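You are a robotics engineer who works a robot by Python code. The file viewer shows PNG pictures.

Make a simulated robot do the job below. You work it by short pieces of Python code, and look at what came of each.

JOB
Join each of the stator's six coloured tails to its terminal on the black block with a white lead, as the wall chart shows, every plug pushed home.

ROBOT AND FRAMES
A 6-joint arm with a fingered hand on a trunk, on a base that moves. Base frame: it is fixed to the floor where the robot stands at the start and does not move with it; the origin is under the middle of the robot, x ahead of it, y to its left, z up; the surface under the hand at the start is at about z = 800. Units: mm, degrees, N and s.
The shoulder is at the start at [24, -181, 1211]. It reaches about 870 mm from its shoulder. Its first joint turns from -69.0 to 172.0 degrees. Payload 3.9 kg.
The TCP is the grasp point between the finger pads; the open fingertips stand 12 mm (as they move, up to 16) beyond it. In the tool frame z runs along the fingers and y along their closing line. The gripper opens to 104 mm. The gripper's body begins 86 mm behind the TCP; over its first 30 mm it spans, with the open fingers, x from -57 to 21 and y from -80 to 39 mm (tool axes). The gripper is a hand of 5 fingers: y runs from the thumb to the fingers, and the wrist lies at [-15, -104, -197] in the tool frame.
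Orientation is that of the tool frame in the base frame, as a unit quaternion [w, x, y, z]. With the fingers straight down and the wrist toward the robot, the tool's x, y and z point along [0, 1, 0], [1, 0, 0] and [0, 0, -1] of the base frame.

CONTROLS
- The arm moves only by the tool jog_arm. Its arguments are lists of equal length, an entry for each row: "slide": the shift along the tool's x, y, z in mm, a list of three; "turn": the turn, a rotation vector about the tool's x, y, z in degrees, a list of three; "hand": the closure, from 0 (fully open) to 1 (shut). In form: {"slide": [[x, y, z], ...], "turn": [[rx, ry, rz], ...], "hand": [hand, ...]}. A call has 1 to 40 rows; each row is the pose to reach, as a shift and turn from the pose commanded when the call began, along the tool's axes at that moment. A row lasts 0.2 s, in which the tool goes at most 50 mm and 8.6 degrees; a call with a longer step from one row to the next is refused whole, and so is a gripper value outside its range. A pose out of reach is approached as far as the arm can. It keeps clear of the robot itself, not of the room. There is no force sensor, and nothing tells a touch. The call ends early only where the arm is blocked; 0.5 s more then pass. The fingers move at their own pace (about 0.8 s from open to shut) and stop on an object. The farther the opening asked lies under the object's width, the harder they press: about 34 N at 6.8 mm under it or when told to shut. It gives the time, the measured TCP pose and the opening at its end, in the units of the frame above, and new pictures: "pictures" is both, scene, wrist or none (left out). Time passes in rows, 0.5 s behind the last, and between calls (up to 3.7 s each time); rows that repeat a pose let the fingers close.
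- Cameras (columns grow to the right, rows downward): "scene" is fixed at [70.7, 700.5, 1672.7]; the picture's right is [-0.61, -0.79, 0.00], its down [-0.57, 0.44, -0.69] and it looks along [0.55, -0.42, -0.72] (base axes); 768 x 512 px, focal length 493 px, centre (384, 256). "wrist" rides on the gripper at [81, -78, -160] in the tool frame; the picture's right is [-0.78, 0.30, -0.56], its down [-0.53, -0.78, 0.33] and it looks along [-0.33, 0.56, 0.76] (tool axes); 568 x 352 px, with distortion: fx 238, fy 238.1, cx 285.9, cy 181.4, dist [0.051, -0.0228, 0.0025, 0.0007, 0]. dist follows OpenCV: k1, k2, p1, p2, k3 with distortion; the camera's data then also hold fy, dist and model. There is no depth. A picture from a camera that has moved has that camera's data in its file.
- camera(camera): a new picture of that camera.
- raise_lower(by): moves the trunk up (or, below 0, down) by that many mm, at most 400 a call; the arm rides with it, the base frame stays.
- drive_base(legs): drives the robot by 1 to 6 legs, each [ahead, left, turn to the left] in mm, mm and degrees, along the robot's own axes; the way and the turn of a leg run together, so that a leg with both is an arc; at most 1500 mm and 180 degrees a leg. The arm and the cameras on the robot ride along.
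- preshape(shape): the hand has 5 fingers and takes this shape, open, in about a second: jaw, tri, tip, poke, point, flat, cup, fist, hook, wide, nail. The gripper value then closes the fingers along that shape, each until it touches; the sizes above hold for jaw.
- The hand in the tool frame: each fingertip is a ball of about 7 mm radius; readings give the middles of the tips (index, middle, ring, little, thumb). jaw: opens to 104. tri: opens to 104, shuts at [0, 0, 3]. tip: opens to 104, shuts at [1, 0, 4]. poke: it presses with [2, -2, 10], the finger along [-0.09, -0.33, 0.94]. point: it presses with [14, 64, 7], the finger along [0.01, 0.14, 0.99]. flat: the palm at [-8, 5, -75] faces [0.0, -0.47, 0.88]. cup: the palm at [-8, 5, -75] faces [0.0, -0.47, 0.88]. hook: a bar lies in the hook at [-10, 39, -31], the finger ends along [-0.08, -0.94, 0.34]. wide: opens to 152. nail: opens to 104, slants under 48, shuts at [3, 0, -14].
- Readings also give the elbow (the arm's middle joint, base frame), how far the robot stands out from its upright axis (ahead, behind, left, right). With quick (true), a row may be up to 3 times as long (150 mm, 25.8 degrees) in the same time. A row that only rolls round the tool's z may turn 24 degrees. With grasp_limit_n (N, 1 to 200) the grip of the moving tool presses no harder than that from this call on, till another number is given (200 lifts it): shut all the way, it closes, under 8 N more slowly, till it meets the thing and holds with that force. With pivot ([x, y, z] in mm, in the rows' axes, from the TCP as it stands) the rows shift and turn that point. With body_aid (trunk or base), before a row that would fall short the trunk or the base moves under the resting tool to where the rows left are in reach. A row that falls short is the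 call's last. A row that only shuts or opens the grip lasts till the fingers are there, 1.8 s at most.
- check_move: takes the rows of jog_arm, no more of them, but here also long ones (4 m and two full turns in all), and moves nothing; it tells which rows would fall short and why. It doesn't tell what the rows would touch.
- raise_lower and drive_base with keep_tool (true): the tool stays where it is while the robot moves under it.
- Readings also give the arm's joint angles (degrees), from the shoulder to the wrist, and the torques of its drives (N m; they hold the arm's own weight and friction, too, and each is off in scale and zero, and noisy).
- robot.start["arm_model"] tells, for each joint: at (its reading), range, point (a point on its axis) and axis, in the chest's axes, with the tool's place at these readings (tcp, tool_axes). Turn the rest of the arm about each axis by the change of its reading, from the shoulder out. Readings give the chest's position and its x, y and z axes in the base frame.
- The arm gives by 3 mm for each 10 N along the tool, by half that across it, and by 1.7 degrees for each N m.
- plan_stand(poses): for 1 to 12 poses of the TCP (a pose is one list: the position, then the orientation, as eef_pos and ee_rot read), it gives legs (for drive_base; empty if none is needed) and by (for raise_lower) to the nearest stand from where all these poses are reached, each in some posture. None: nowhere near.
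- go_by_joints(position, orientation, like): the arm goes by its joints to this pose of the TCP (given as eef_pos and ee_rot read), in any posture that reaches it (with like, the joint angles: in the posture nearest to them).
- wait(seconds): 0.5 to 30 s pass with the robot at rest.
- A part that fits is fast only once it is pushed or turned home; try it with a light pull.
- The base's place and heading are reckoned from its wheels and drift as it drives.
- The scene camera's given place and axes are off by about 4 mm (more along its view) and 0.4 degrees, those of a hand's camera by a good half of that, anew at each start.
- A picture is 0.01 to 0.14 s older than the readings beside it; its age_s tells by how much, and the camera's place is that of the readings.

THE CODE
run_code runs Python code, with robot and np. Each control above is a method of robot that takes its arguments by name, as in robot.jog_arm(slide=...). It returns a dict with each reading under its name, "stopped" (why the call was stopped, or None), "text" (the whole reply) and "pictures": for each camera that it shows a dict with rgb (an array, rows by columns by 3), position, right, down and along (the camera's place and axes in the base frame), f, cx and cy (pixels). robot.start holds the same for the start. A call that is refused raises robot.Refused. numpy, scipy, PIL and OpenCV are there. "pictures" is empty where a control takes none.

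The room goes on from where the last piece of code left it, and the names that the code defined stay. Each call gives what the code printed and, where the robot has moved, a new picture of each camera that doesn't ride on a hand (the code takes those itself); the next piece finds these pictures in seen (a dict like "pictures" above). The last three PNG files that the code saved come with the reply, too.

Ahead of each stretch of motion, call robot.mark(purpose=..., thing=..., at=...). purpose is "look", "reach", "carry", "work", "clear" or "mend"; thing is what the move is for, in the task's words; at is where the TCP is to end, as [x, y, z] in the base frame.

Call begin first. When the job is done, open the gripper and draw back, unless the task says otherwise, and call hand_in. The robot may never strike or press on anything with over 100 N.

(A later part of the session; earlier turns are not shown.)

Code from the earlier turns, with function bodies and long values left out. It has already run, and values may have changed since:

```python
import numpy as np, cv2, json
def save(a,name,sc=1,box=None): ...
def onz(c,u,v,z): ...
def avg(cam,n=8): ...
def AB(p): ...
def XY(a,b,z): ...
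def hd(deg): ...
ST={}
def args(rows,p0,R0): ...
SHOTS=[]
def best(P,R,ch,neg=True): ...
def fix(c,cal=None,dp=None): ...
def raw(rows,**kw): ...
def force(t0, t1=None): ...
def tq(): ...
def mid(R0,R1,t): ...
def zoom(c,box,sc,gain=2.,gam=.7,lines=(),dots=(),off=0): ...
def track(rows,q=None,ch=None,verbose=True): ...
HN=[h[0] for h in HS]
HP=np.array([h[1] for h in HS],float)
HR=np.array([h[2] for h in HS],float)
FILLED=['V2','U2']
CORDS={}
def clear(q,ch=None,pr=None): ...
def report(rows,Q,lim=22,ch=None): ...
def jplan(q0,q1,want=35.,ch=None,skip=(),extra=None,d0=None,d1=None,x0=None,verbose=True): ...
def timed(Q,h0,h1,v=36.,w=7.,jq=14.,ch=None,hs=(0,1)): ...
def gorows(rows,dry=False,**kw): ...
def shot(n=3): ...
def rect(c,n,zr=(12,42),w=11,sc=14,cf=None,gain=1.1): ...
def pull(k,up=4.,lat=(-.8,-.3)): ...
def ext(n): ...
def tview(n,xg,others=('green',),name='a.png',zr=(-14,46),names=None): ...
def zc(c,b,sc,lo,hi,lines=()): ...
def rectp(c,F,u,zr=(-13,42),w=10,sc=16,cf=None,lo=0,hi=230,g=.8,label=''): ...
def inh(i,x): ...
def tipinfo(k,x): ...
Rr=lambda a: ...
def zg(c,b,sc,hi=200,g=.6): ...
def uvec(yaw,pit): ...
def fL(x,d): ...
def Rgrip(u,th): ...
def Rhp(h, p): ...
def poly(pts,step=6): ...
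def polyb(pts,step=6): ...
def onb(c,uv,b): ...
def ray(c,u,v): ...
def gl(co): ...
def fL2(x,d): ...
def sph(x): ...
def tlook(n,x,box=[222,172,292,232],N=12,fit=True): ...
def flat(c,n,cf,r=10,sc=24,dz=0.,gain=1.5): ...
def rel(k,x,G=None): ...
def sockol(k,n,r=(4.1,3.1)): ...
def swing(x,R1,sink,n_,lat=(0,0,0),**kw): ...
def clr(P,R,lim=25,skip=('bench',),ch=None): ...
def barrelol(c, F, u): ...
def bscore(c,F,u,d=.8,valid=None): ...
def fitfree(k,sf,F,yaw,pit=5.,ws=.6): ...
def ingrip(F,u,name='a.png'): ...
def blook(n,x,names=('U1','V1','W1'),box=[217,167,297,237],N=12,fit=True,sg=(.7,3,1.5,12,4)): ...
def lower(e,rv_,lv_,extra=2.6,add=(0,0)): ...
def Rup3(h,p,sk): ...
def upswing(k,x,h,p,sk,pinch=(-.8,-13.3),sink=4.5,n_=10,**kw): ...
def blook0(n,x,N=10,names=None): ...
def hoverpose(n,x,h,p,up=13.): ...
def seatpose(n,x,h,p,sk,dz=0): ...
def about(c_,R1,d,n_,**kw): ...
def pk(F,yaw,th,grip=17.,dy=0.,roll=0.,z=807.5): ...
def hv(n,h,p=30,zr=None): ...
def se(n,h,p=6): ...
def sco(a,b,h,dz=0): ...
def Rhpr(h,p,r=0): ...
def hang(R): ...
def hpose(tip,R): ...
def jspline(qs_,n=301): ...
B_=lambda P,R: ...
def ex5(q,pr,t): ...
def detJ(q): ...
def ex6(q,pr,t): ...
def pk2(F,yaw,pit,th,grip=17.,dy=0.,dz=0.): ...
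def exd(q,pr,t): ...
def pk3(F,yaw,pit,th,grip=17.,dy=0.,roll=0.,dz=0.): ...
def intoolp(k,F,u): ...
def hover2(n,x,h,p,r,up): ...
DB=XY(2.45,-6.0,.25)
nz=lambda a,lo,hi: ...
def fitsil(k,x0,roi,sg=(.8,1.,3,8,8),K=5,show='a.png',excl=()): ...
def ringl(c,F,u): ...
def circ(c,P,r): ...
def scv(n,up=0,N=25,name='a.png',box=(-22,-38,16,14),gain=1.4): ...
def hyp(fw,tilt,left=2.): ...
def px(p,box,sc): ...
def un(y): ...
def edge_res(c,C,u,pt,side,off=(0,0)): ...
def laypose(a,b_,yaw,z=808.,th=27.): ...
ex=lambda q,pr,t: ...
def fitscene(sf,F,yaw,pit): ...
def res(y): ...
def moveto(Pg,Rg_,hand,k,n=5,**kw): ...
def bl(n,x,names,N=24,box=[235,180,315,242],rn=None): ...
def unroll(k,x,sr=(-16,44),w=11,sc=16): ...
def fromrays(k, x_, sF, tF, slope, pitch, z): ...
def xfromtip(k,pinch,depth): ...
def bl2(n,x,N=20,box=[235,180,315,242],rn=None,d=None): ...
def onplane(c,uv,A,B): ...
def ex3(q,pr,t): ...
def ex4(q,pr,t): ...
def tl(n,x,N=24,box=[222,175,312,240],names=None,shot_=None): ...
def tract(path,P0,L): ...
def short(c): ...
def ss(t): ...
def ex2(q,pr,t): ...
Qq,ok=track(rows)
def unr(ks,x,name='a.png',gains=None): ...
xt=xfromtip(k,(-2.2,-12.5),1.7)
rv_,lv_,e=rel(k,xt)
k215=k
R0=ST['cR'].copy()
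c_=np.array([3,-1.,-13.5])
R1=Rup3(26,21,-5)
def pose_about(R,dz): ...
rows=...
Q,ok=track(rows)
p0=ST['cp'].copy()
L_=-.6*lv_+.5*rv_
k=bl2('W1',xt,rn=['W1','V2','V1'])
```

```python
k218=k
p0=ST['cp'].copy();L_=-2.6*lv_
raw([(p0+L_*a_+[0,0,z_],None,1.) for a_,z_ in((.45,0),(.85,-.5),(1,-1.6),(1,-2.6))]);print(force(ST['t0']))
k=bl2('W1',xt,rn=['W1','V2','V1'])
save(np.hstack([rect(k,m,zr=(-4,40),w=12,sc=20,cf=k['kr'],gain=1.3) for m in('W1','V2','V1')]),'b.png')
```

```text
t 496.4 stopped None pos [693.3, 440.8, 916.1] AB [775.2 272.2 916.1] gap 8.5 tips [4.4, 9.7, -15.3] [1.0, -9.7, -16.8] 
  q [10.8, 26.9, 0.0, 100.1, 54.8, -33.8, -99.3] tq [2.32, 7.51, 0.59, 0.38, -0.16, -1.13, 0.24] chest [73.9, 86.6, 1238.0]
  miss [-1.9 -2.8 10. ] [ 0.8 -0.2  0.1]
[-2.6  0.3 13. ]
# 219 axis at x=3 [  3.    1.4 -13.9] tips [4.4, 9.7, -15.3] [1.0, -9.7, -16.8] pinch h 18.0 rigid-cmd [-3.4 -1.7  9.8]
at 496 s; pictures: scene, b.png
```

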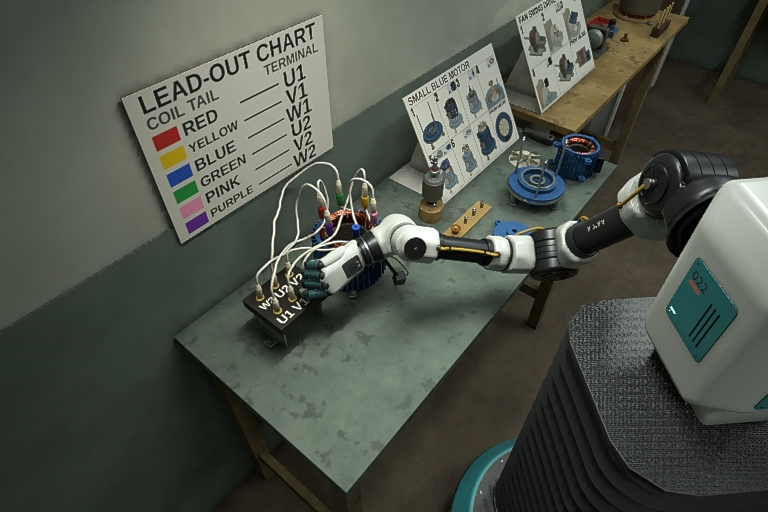

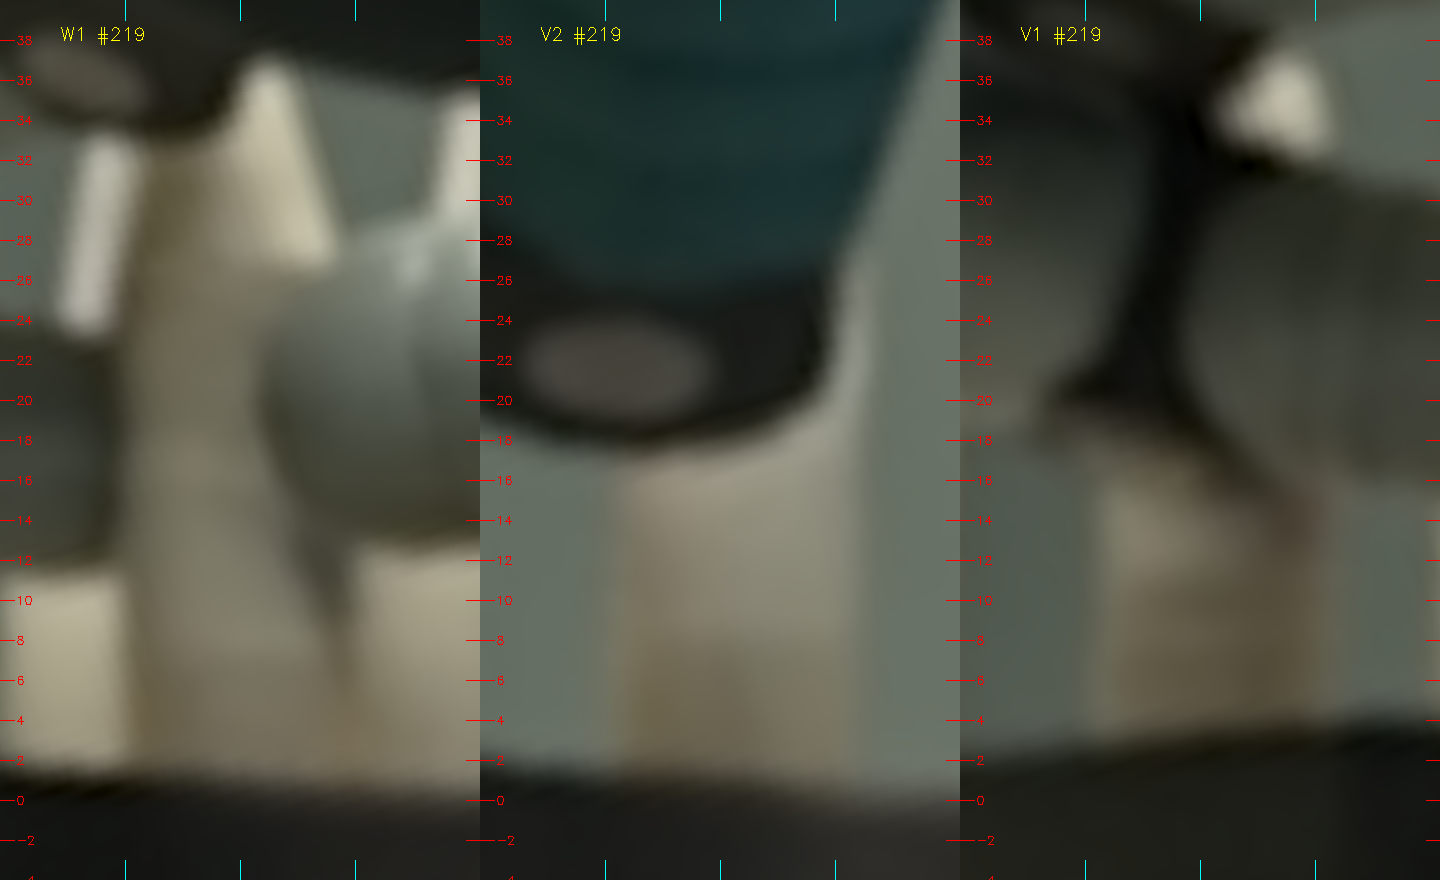

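```python
k219=k
robot.mark(purpose='work',thing='light pull on the plug in W1',at=[float(v) for v in k['p']+[0,0,4.5]])
pull(k,4.3,lat=(1.5,1.5))
k=bl2('W1',xt,rn=['W1','V2','V1'])
save(np.hstack([rect(k,m,zr=(-4,40),w=12,sc=20,cf=k['kr'],gain=1.3) for m in('W1','V2','V1')]),'b.png')
sc_=avg('scene',8);save(zoom(sc_,[240,150,530,340],5,gain=1.2),'s.png')
```

```text
t 497.6 stopped None pos [693.2, 440.5, 917.4] AB [775.  271.9 917.4] gap 7.2 tips [4.4, 9.7, -15.3] [3.4, -10.5, -16.2] 
  q [10.5, 27.0, 0.0, 101.4, 53.1, -34.8, -97.3] tq [12.38, 9.36, 0.65, 9.38, -0.43, 2.23, -0.08] chest [77.3, 88.3, 1237.4]
  miss [-0.2 -2.5 -2.8] [ 0.1 -0.   0. ]
F [ 0.4  0.8 -5.8]
# 220 axis at x=3 [  3.    2.1 -13.4] tips [4.4, 9.7, -15.3] [3.4, -10.5, -16.2] pinch h 20.0 rigid-cmd [-1.6 -2.3 -2.3]
at 498 s; pictures: scene, b.png, s.png
```

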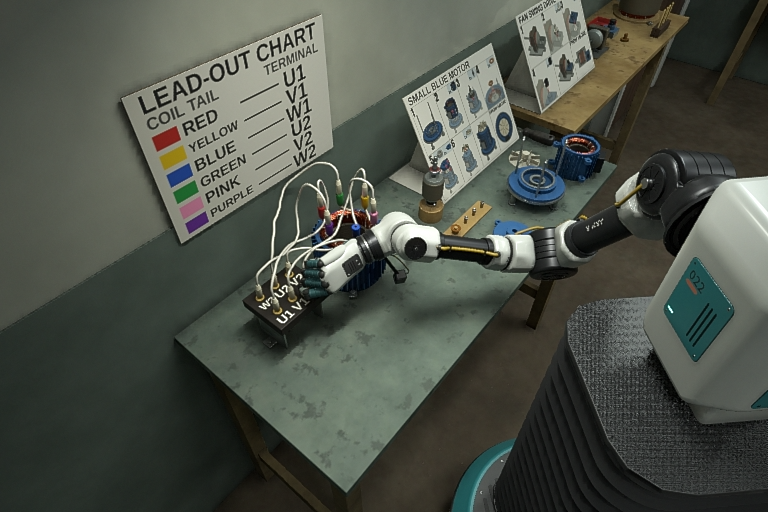

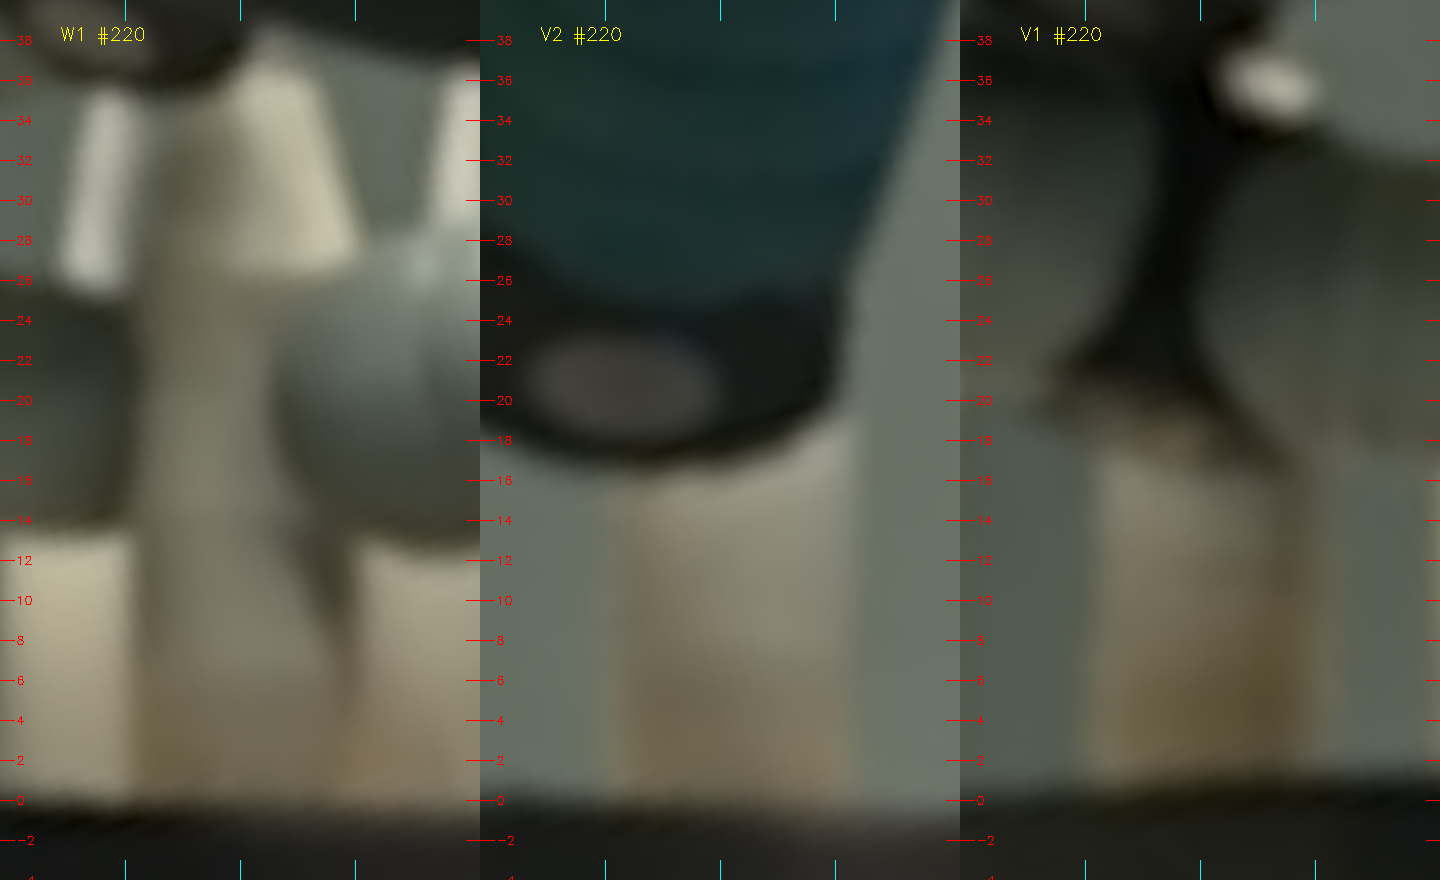

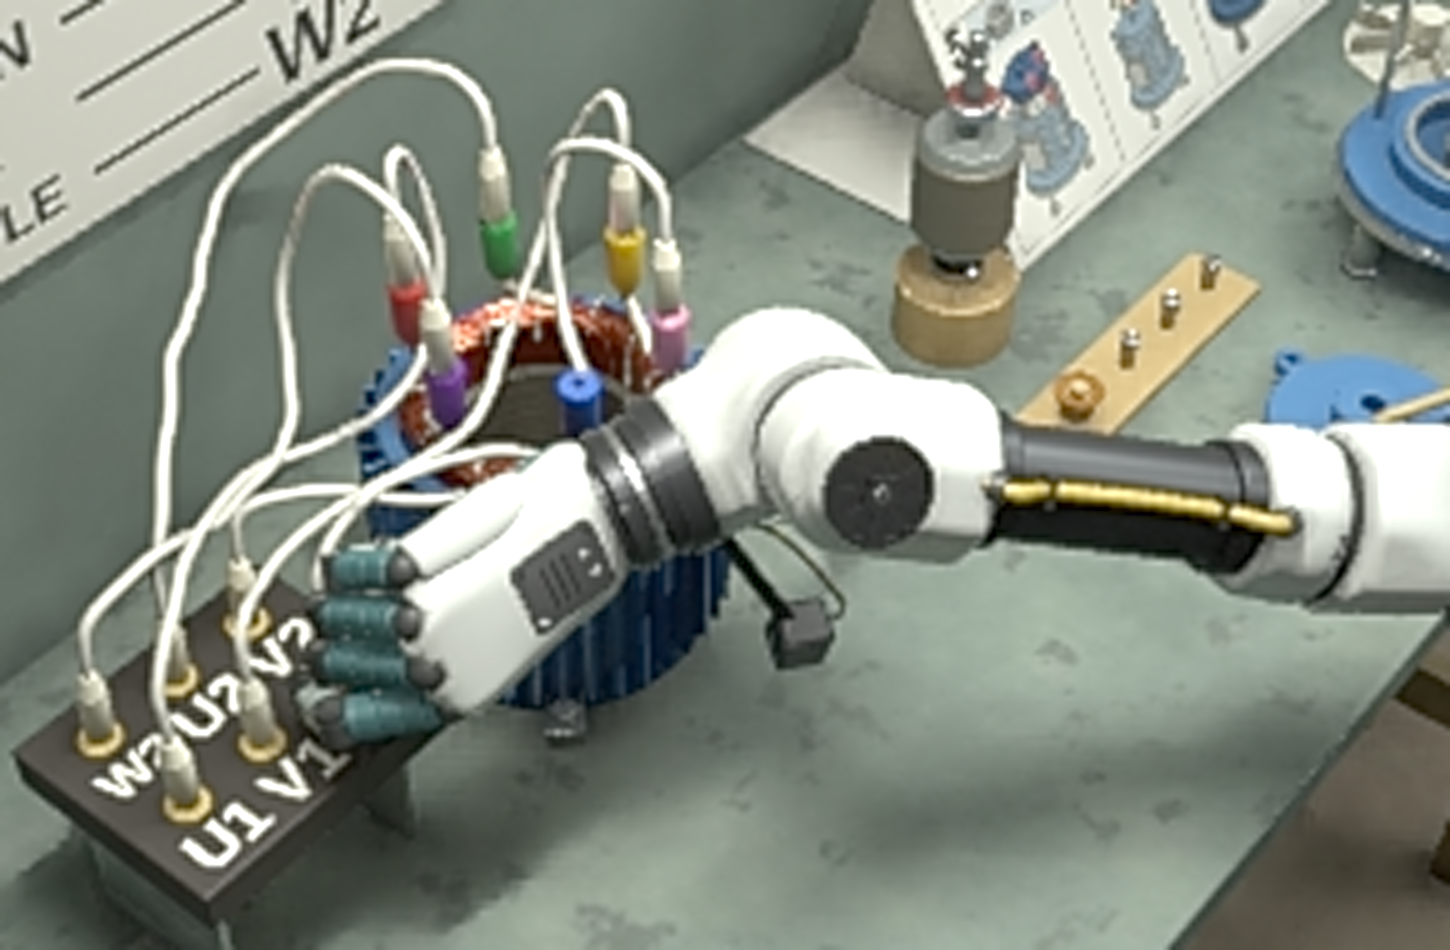

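```python
p0=ST['cp'].copy();R0=ST['cR'].copy();bk=-hd(16)
rows=[(p0+[0,0,-2.5],R0,1.),(p0+[0,0,-3.5],R0,.9),(p0+[0,0,-3.],R0,.86)]+[(p0+bk*s_+[0,0,z_],R0,h_) for s_,z_,h_ in((5,-2,.86),(16,0,.86),(33,4,.84),(52,9,.8),(68,13,.8),(76,15,.8))]
Q,ok=track(rows);report([(p+DB,R,h) for p,R,h in rows],Q,lim=16);print([round(detJ(q),2) for q in Q])
print(robot.check_move(**args(rows,p0,R0))['text'][:200])
```

```text
rows 9 err 0 maxstep 4.3 margin 27.0 body 24.6 8 min|q6| 35.0 minq4 100.0 end [ -0.9  26.2 117.1  40.4 -35.4 -84.8]
  near: {'block': (10, 'tIP', 1), 'stator': (8, 'tmeta', 1), 'blue': (13, 'flange2', 0), 'plug V1': (3, 'iDIP', 0), 'cord L6': (8, 'cDIP', 0), 'cord V2': (13, 'flange', 0)}
[np.float64(-0.66), np.float64(-0.66), np.float64(-0.66), np.float64(-0.65), np.float64(-0.63), np.float64(-0.59), np.float64(-0.54), np.float64(-0.5), np.float64(-0.48)]
every row is in reach
fingertips at the last pose, as now bent (base frame): [[608.0, 403.0, 939.0], [588.0, 370.0, 964.0], [590.0, 366.0, 982.0], [591.0, 364.0, 995.0], [619.0, 386.0, 938.0]]
at 498 s; pictures: scene
```

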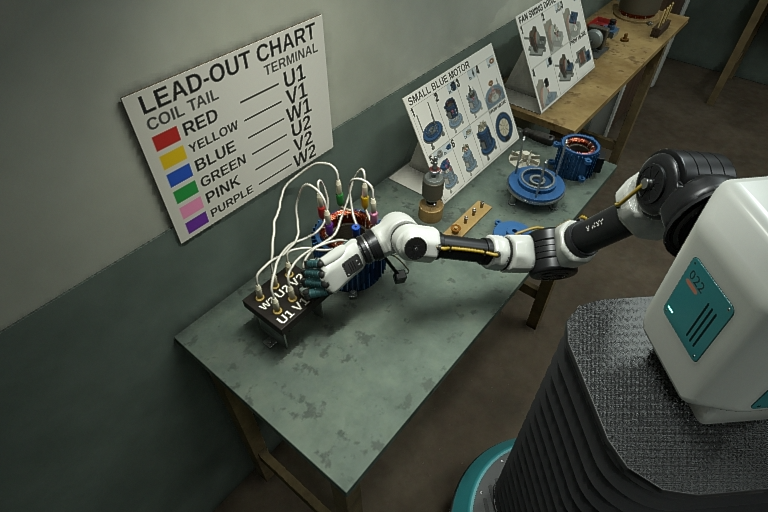

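```python
robot.mark(purpose='clear',thing='plug in W1',at=[float(v) for v in rows[-1][0]])
raw(rows);FILLED.append('W1')
k=bl2('W1',xt,rn=['W1','V2','V1'])
save(np.hstack([rect(k,m,zr=(-4,42),w=10,sc=16,cf=k['kr'],gain=1.3) for m in('W1','V2','V1','U2','U1','W2')]),'b.png')
sc_=avg('scene',8);save(zoom(sc_,[240,150,530,340],5,gain=1.2),'s.png');save(zoom(k,[0,0,568,352],2.5,gain=1.2),'w.png')
```

```text
t 500.8 stopped None pos [624.1, 403.7, 937.1] AB [699.4 251.7 937.1] gap 20.0 tips [3.1, 16.8, -14.3] [2.8, -18.0, -15.0] 
  q [-1.8, 27.0, 0.0, 118.0, 40.0, -34.8, -83.8] tq [6.94, 7.15, 0.49, 6.31, -0.34, 1.32, -0.02] chest [73.9, 88.3, 1236.6]
  miss [-2.9 -2.3  1.9] [ 0.4  0.  -0.1]
# 221 axis at x=3 [  3.  -12.   68.2] tips [3.1, 16.8, -14.3] [2.8, -18.0, -15.0] pinch h 8.8 rigid-cmd [-2.9 -2.1  1.7]
at 501 s; pictures: scene, b.png, s.png, w.png
```

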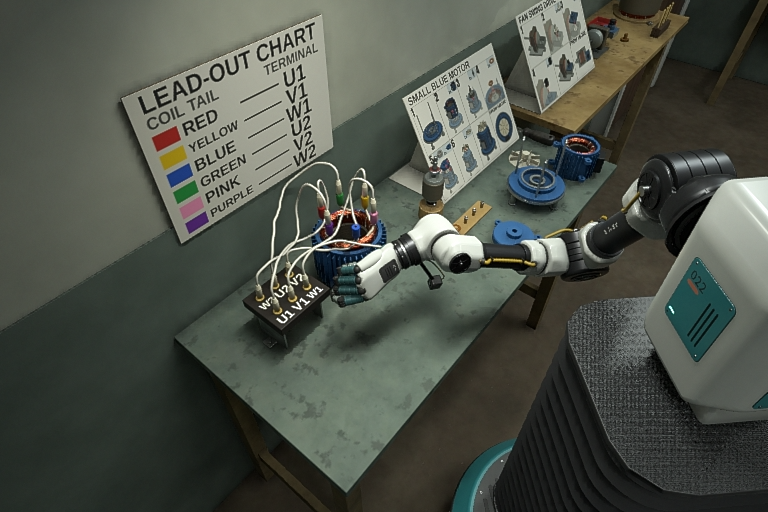

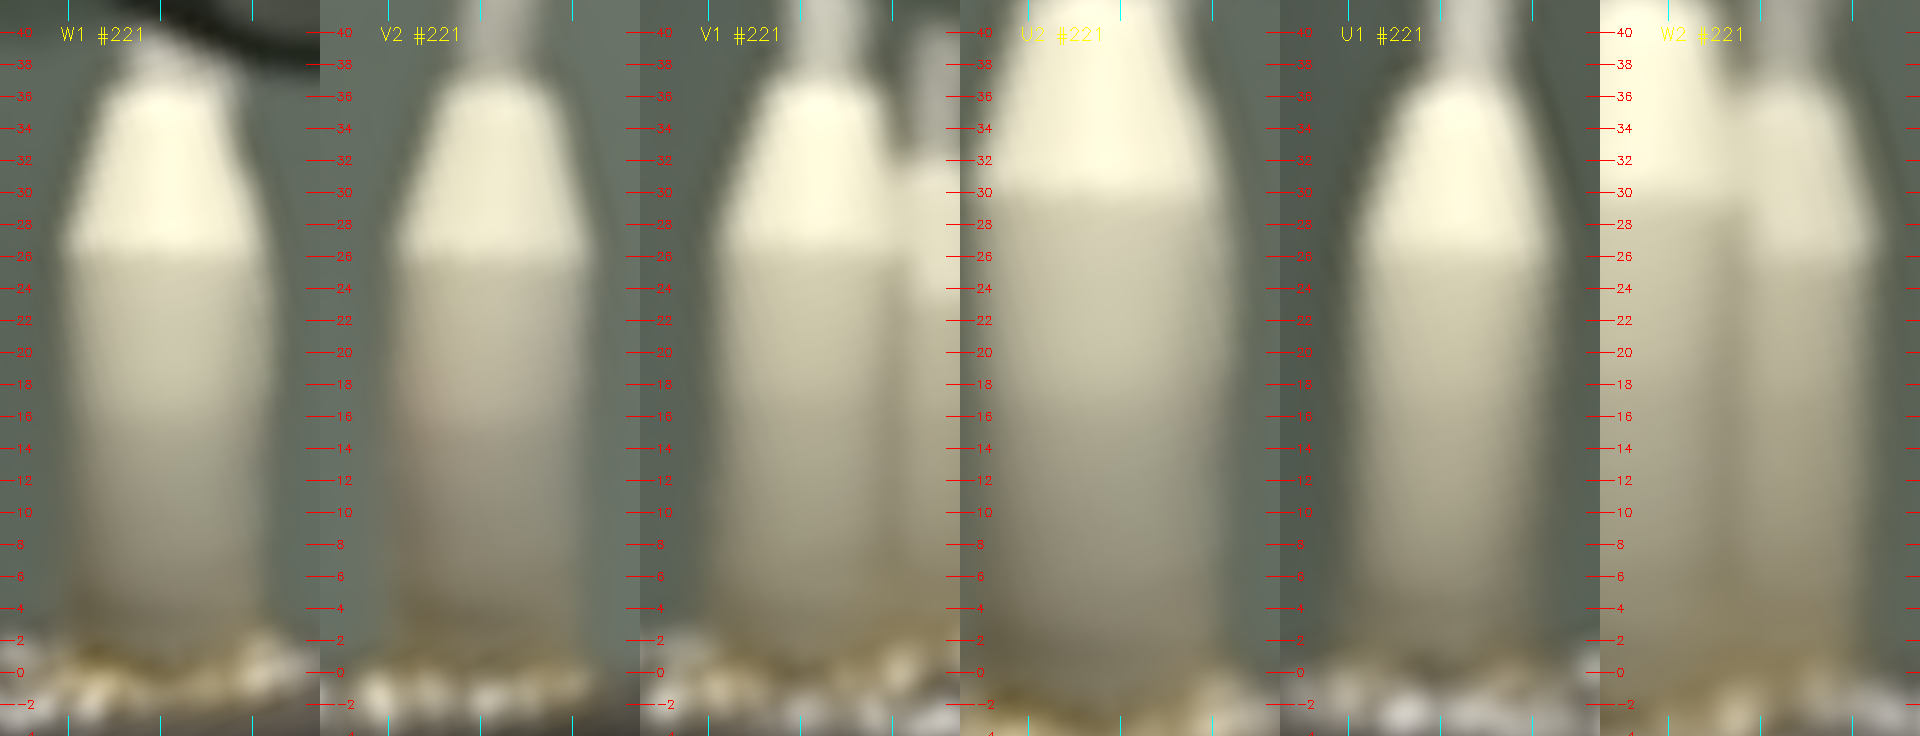

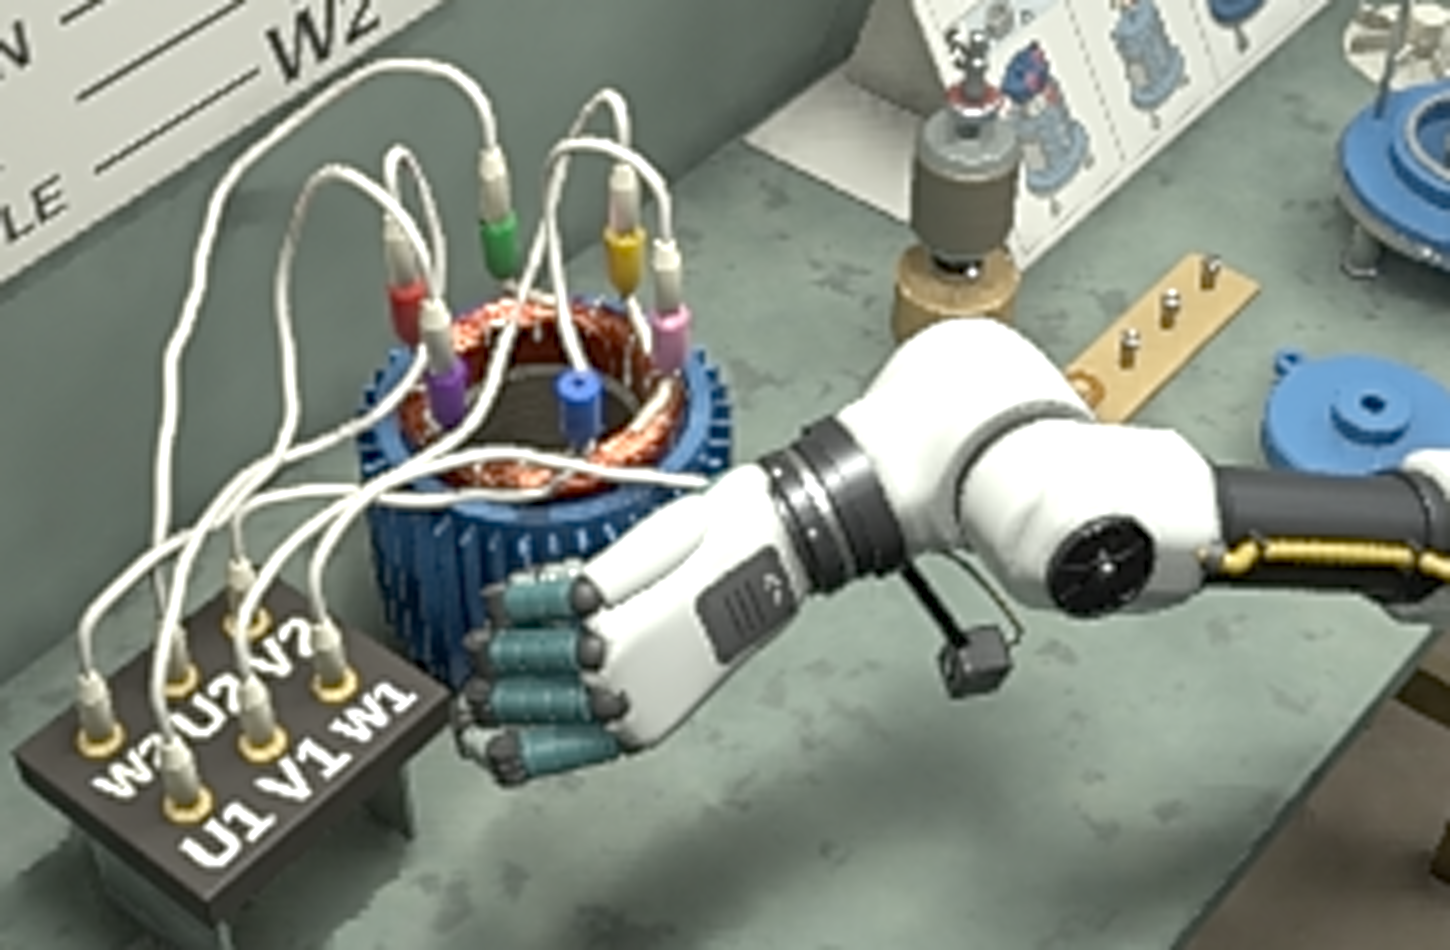

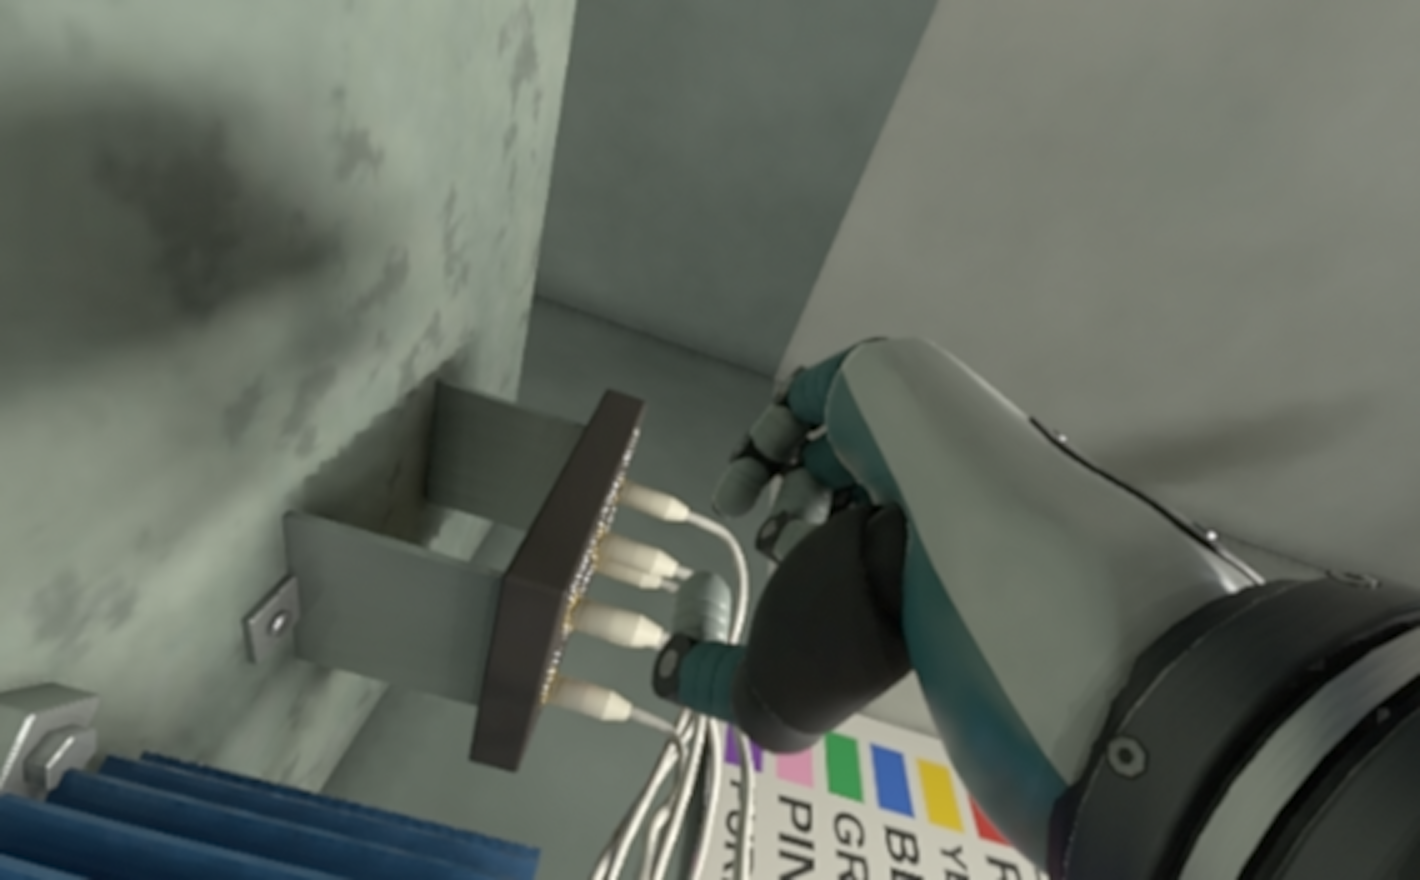

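```python
sf=fix(sc_)
for z_ in (808,820,840,860):
    a_=onz(sf,*px([921,492],[240,150],5),z_);b_=onz(sf,*px([878,517],[240,150],5),z_);d=AB(a_)-AB(b_)
    print(z_,AB(a_),AB(b_),np.linalg.norm(d).round(1),np.degrees(np.arctan2(d[1],d[0])).round())
for p_ in ((800,525),(740,518),(690,485),(630,470)):
    print(p_,[AB(onz(sf,*px(p_,[240,150],5),z_)).round() for z_ in(805,850,900,930)])
print(AB(sf['position']))
print({k_:np.array([AB(p) for p in v[::max(1,len(v)//8)]]).round().tolist() for k_,v in CORDS.items() if k_ in('V2','L6')})
print([(n,p.round().tolist(),r) for n,p,r in zip(HN,HP,HR)])
```

```text
808 [692.8 -56.1 808. ] [698.8 -28.8 808. ] 27.9 -102.0
820 [686.3 -46.  820. ] [692.3 -19.2 820. ] 27.5 -102.0
840 [675.6 -29.3 840. ] [681.4  -3.1 840. ] 26.8 -102.0
860 [664.8 -12.5 860. ] [670.5  13.  860. ] 26.2 -102.0
(800, 525) [array([726.,  -3., 805.]), array([701.,  32., 850.]), array([672.,  71., 900.]), array([655.,  94., 930.])]
(740, 518) [array([752.,  12., 805.]), array([725.,  46., 850.]), array([695.,  84., 900.]), array([677., 107., 930.])]
(690, 485) [array([785.,  11., 805.]), array([757.,  45., 850.]), array([724.,  82., 900.]), array([705., 105., 930.])]
(630, 470) [array([815.,  22., 805.]), array([785.,  55., 850.]), array([751.,  92., 900.]), array([731., 115., 930.])]
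[ 228.2  666.9 1672. ]
{'L6': [[812.0, 121.0, 936.0], [810.0, 112.0, 981.0], [805.0, 65.0, 983.0], [800.0, 19.0, 973.0], [794.0, -28.0, 963.0], [790.0, -60.0, 997.0], [787.0, -86.0, 1038.0], [783.0, -122.0, 1065.0], [782.0, -134.0, 1021.0]], 'V2': [[853.0, 70.0, 938.0], [835.0, 53.0, 971.0], [803.0, 20.0, 959.0], [768.0, -11.0, 949.0], [737.0, -46.0, 948.0], [761.0, -71.0, 976.0], [778.0, -81.0, 1019.0], [770.0, -92.0, 1061.0], [742.0, -97.0, 1039.0]]}
[('tIP', [3.0, -38.0, -17.0], np.float64(10.0)), ('tprox', [3.0, -44.0, -35.0], np.float64(10.0)), ('tMCP', [4.0, -49.0, -55.0], np.float64(13.0)), ('tmeta', [5.0, -50.0, -75.0], np.float64(16.0)), ('tbase', [5.0, -48.0, -95.0], np.float64(17.0)), ('ttip', [3.0, -16.0, -15.0], np.float64(7.0)), ('itip', [3.0, 13.0, -13.0], np.float64(7.0)), ('iDIP', [3.0, 31.0, -15.0], np.float64(8.0)), ('imid', [4.0, 39.0, -26.0], np.float64(8.0)), ('iPIP', [5.0, 46.0, -38.0], np.float64(9.0)), ('iprox', [6.0, 38.0, -58.0], np.float64(10.0)), ('iMCP', [9.0, 28.0, -80.0], np.float64(13.0)), ('cDIP', [-9.0, 7.0, -30.0], np.float64(8.0)), ('cmid', [-9.0, 20.0, -31.0], np.float64(8.0)), ('cPIP', [-9.0, 32.0, -31.0], np.float64(9.0)), ('cprox', [-9.0, 28.0, -58.0], np.float64(10.0)), ('cMCP', [-12.0, 25.0, -80.0], np.float64(12.0)), ('ctip', [-9.0, -5.0, -47.0], np.float64(7.0)), ('cDIP', [-26.0, 7.0, -35.0], np.float64(8.0)), ('cmid', [-26.0, 20.0, -36.0], np.float64(8.0)), ('cPIP', [-26.0, 32.0, -36.0], np.float64(9.0)), ('cprox', [-26.0, 28.0, -60.0], np.float64(10.0)), ('cMCP', [-29.0, 25.0, -80.0], np.float64(12.0)), ('ctip', [-26.0, -5.0, -52.0], np.float64(7.0)), ('cDIP', [-42.0, 7.0, -44.0], np.float64(8.0)), ('cmid', [-42.0, 20.0, -45.0], np.float64(8.0)), ('cPIP', [-42.0, 32.0, -45.0], np.float64(9.0)), ('cprox', [-42.0, 28.0, -65.0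], np.float64(10.0)), ('cMCP', [-45.0, 25.0, -80.0], np.float64(12.0)), ('ctip', [-42.0, -5.0, -61.0], np.float64(7.0)), ('palm', [4.0, 10.0, -93.0], np.float64(18.0)), ('palm', [4.0, -20.0, -108.0], np.float64(18.0)), ('palm', [-17.0, 10.0, -93.0], np.float64(18.0)), ('palm', [-17.0, -20.0, -108.0], np.float64(18.0)), ('palm', [-40.0, 10.0, -93.0], np.float64(18.0)), ('palm', [-40.0, -20.0, -108.0], np.float64(18.0)), ('flange', [-15.0, -45.0, -119.0], np.float64(37.0)), ('flange2', [-15.0, -75.0, -158.0], np.float64(40.0)), ('wrist', [-15.0, -104.0, -197.0], np.float64(50.0)), ('cam', [85.0, -84.0, -169.0], np.float64(24.0)), ('bracket', [45.0, -80.0, -165.0], np.float64(18.0))]
at 501 s; pictures: none, as the robot has not moved
```

```python
CORDS['L5']=polyb([XY(*p) for p in((763,262,937),(760,250,975),(745,200,985),(735,150,965),(715,110,935),(695,75,895),(695,30,845),(700,-5,815))])
F5=XY(693,-56,808)
res_=[]
for th in(-5,5,15):
    for dy in(-20,-10,0):
        for ro in(-10,0,10):
            P,R=pk(F5,-102,th,18,dy,ro,805.5);m,c=clr(P,R,lim=25,skip=('bench','cord L5'))
            if m>-5:print(th,dy,ro,short((m,c)))
print('--- other places')
for a_,b_,yw_ in((620,-20,-120),(610,-10,-130),(600,10,-140),(620,0,-140),(590,30,-150),(630,-20,-130),(640,-30,-130)):
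    out=[]
    for th in(6,14):
        P,R=pk(XY(a_,b_,808),yw_,th,18,0,0,805.5);out.append(short(clr(P,R,lim=25,skip=('bench','cord L5'))))
    P,R=pk(XY(a_,b_,808)-36*hd(yw_),yw_+180,0,18,0,0,805.5);m,q=best(P,R,ST['ch'])
    print(a_,b_,yw_,out,'| place',m,None if q is None else round(detJ(q),2))
P,R=pk(F5-36*hd(-102),78,0,18,0,0,805.5);m,q=best(P,R,ST['ch']);print('pick natural',short(clr(P,R)),q,detJ(q))
```

```text
-5 -20 -10 (1, 'rotor:-23cam')
-5 -20 0 (10, 'rotor:-6cam')
-5 -20 10 (19, 'rotor:18cam')
-5 -10 -10 (-4, 'rotor:-35cam placard:19cam')
-5 -10 0 (3, 'plug yellow:22W rotor:-18cam')
-5 -10 10 (12, 'rotor:8cam')
-5 0 0 (-2, 'yellow:9W plug yellow:2W rotor:-20cam cord L6:6W')
-5 0 10 (7, 'plug yellow:24W plug pink:25W rotor:-4cam')
5 -20 -10 (-3, 'stator:19palm yellow:21W plug yellow:23W rotor:-25cam')
5 -20 0 (0, 'stator:19palm yellow:13W plug yellow:7W rotor:-1cam cord L6:11W')
5 -20 10 (6, 'stator:18palm yellow:22W plug yellow:12W plug pink:19W cord L6:16W cord V2:22W')
5 -10 0 (-4, 'stator:15palm yellow:-7W plug yellow:-14W plug pink:24W rotor:-3cam cord L6:-9W')
5 -10 10 (1, 'stator:19palm yellow:14W pink:14W plug yellow:4W plug pink:4W rotor:19cam cord L6:7W cord V2:8W')
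5 0 10 (-1, 'stator:13flange2 yellow:9W pink:2W plug yellow:1W plug pink:-10W rotor:17cam cord L6:4W cord V2:-6W')
15 -20 10 (-2, 'stator:3palm yellow:-13W pink:0W plug yellow:-23W plug pink:-6W cord L6:-18W cord V2:-2W')
--- other places
620 -20 -120 [(5, 'stator:21flange2 pink:25W plug pink:18W cord V2:22W'), (-4, 'stator:1flange2 yellow:6wrist pink:-3W plug yellow:9wrist plug pink:-9W cord V2:-3W')] | place 22 -0.61
610 -10 -130 [(14, ''), (3, 'stator:11flange2 yellow:22wrist pink:14W plug yellow:25wrist plug pink:9W cord V2:13W')] | place 15 -0.72
600 10 -140 [(24, ''), (12, 'stator:16flange2 plug pink:21W cord V2:25W')] | place 9 -0.85
620 0 -140 [(21, ''), (9, 'stator:12flange2 pink:20W plug pink:15W cord V2:19W')] | place 10 -0.85
590 30 -150 [(33, ''), (21, 'stator:23flange2')] | place 4 -0.96
630 -20 -130 [(11, ''), (1, 'stator:9flange2 yellow:18W pink:10W plug yellow:14W plug pink:5W cord L6:18W cord V2:10W')] | place 16 -0.71
640 -30 -130 [(10, ''), (0, 'stator:14flange2 yellow:12W pink:15W plug yellow:8W plug pink:12W cord L6:12W cord V2:16W')] | place 17 -0.69
pick natural (34, '') [-22.8  50.8 109.9   8.3 -69.9  82.6] -0.4054390179452168
at 501 s; pictures: none, as the robot has not moved
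```

```python
Pn,Rn=pk(F5-36*hd(-102),78,0,18,0,0,805.5)
Ph=Pn-DB+XY(-18,-6,55);m_,q1=best(Ph,Rn,ST['ch']);print(m_,q1,short(clr(Ph+DB,Rn,lim=40)))
print({k_:(round(v[0]),v[1]) for k_,v in clear(ST['q']).items() if v[0]<40})
Qm=jplan(ST['q'],q1,want=35,extra=ex)
rows=timed(Qm,.8,.8,v=36,w=7.5)
Qq=gorows(rows,dry=True)
for r_,q in list(zip(rows,Qq))[::2]:print(AB(r_[0]+r_[1]@np.array([3,0,-14.])).round(),round(detJ(q),2),{k_:(round(v[0]),v[1]) for k_,v in clear(q,None,(r_[0]+DB,r_[1])).items() if v[0]<30})
```

```text
-99 None (-99, None)
{'cord L5': (-5, 'iDIP')}
Traceback (most recent call last):
  File "code478", line 5, in <module>
    Qm=jplan(ST['q'],q1,want=35,extra=ex)
  File "code85", line 7, in jplan
    c0=clear(q0,ch);c1=clear(q1,ch);keys=[k for k in c0 if k not in skip]
                       ~~~~~^^^^^^^
  File "code78", line 25, in clear
    ch=ch or ST['ch'];p,R,pts,axs=fk(q,True);pts=pts@ch[1].T+ch[0];p,R=(ch[0]+ch[1]@p,ch[1]@R) if pr is None else pr
                                  ~~^^^^^^^^
  File "code4", line 15, in fk
    Ri=rod(AX[i],np.radians(q[i]-Q0[i])); p=p+R@(PT[i]-Ri@PT[i]); R=R@Ri
                            ~^^^
TypeError: 'NoneType' object is not subscriptable
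at 501 s; pictures: none, as the robot has not moved
```

```python
CORDS['L5']=polyb([(763,262,937),(760,250,975),(745,200,985),(735,150,965),(715,110,935),(695,75,895),(695,30,845),(700,-5,815)])
def dj(P,R):
    m,q=best(P,R,ST['ch']);return None if q is None else (m,round(float(detJ(q)),2))
for H in(-30,-20,-12):
  for th in(0,-10,10):
    out=[]
    for up in(0,20,40,60):
        P,R=pk(XY(696,-38,808)+18*hd(H+90),H+90,th,18,0,0,805.5);out.append(dj(P-DB+[0,0,up],R))
    print(H,th,out)
print()
for ro in(-20,-10,10,20):
    out=[]
    for up in(20,40,60):
        P,R=pk(XY(696,-38,808)+18*hd(78),78,0,18,0,ro,805.5);out.append(dj(P-DB+[0,0,up],R))
    print('roll',ro,out)
```

```text
-30 0 [(28, -0.63), (25, -0.53), (23, -0.43), (21, -0.32)]
-30 -10 [(19, -0.81), (16, -0.72), (13, -0.63), (10, -0.54)]
-30 10 [(33, -0.48), (30, -0.36), (26, -0.23), None]
-20 0 [(34, -0.52), (31, -0.42), (28, -0.3), (24, -0.14)]
-20 -10 [(26, -0.71), (23, -0.62), (20, -0.52), (17, -0.43)]
-20 10 [(32, -0.35), (29, -0.21), None, None]
-12 0 [(33, -0.43), (30, -0.31), (26, -0.15), None]
-12 -10 [(31, -0.62), (29, -0.53), (26, -0.43), (24, -0.32)]
-12 10 [(33, -0.25), None, None, None]

roll -20 [(34, -0.52), (30, -0.43), (27, -0.34)]
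roll -10 [(31, -0.41), (27, -0.3), (24, -0.15)]
roll 10 [(31, -0.25), None, None]
roll 20 [(35, -0.28), None, None]
at 501 s; pictures: none, as the robot has not moved
```

```python
Pn,Rn=pk(F5-36*hd(-102),78,-8,18,-2,0,805.5)
Ph=Pn-DB+XY(-20,-8,52);m_,q1=best(Ph,Rn,ST['ch']);print(m_,q1,detJ(q1),short(clr(Ph+DB,Rn,lim=40)))
print({k_:(round(v[0]),v[1]) for k_,v in clear(ST['q']).items() if v[0]<40})
Qm=jplan(ST['q'],q1,want=35,extra=ex)
rows=timed(Qm,.8,.8,v=36,w=7.5)
Q,ok=track(rows);print(robot.check_move(**args(rows,ST['cp'],ST['cR']))['text'][:100])
for r_,q in list(zip(rows,Q))[::2]:print(AB(r_[0]+r_[1]@np.array([3,0,-14.])).round(),round(detJ(q),2),{k_:(round(v[0]),v[1]) for k_,v in clear(q,None,(r_[0]+DB,r_[1])).items() if v[0]<30})
```

```text
23 [-23.4  57.1 120.3  12.1 -86.9  84.4] -0.21248102933808602 (23, '')
{}
via [  0.   7.  13.  -9.  -6.  -0. -13.   8.  28. -18. -25.  -1.] cost 8.1
rows 23 err 0 maxstep 10.3 margin 9.0 body 25.6 0 min|q6| 36.0 minq4 119.0 end [-23.4  57.1 120.3  12.  -86.9  84.4]
every row is in reach
fingertips at the last pose, as now bent (base frame): [[683.0, 111.0, 858.0],
[684. 241. 940.] -0.46 {}
[673. 211. 935.] -0.41 {}
[659. 171. 926.] -0.34 {}
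[645. 133. 918.] -0.26 {}
[633.  98. 912.] -0.2 {}
[625.  67. 907.] -0.16 {}
[621.  41. 901.] -0.13 {}
[623.  19. 895.] -0.12 {}
[632.  -0. 886.] -0.13 {}
[646. -18. 875.] -0.15 {}
[666. -34. 862.] -0.19 {}
[675. -41. 857.] -0.21 {}
at 501 s; pictures: scene
```

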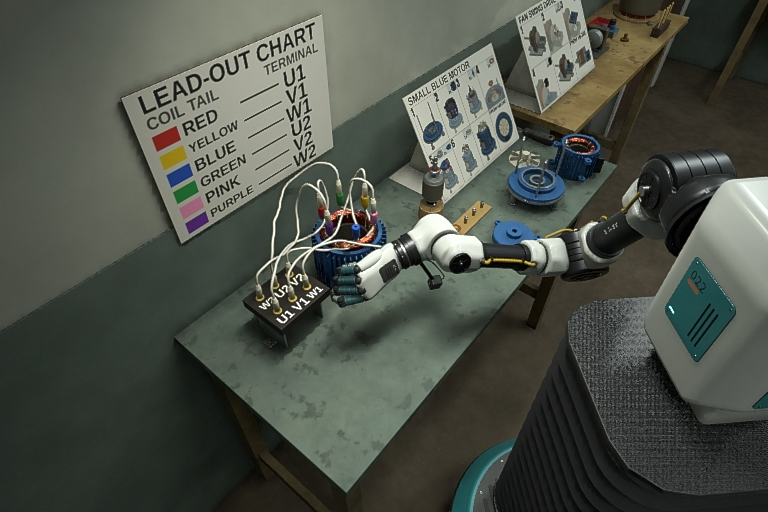

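```python
robot.mark(purpose='reach',thing='free plug of the last white lead',at=[float(v) for v in Pn-DB])
gorows(rows)
k=shot(8);kf=fix(k);sc_=avg('scene',8)
save(zoom(sc_,[240,150,530,340],5,gain=1.2),'s.png');save(zoom(k,[0,0,568,352],2.5,gain=1.2),'w.png')
```

```text
rows 23 err 0 maxstep 10.3 margin 9.0 body 25.6 0 min|q6| 36.0 minq4 119.0 end [-23.4  57.1 120.3  12.  -86.9  84.4]
  near: {}
t 505.8 stopped None pos [665.7, 106.1, 843.7] AB [672.4 -47.5 843.7] gap 20.0 tips [3.1, 16.8, -14.3] [2.8, -18.0, -15.0] 
  q [-26.6, 60.3, 0.0, 121.8, 13.0, -85.5, 88.3] tq [2.74, 12.12, 0.93, 3.43, -1.32, -0.11, -0.04] chest [75.6, 87.1, 1238.2]
  miss [-0.9 -2.4  0. ] [ 0.3 -0.2  0.2]
at 506 s; pictures: scene, s.png, w.png
```

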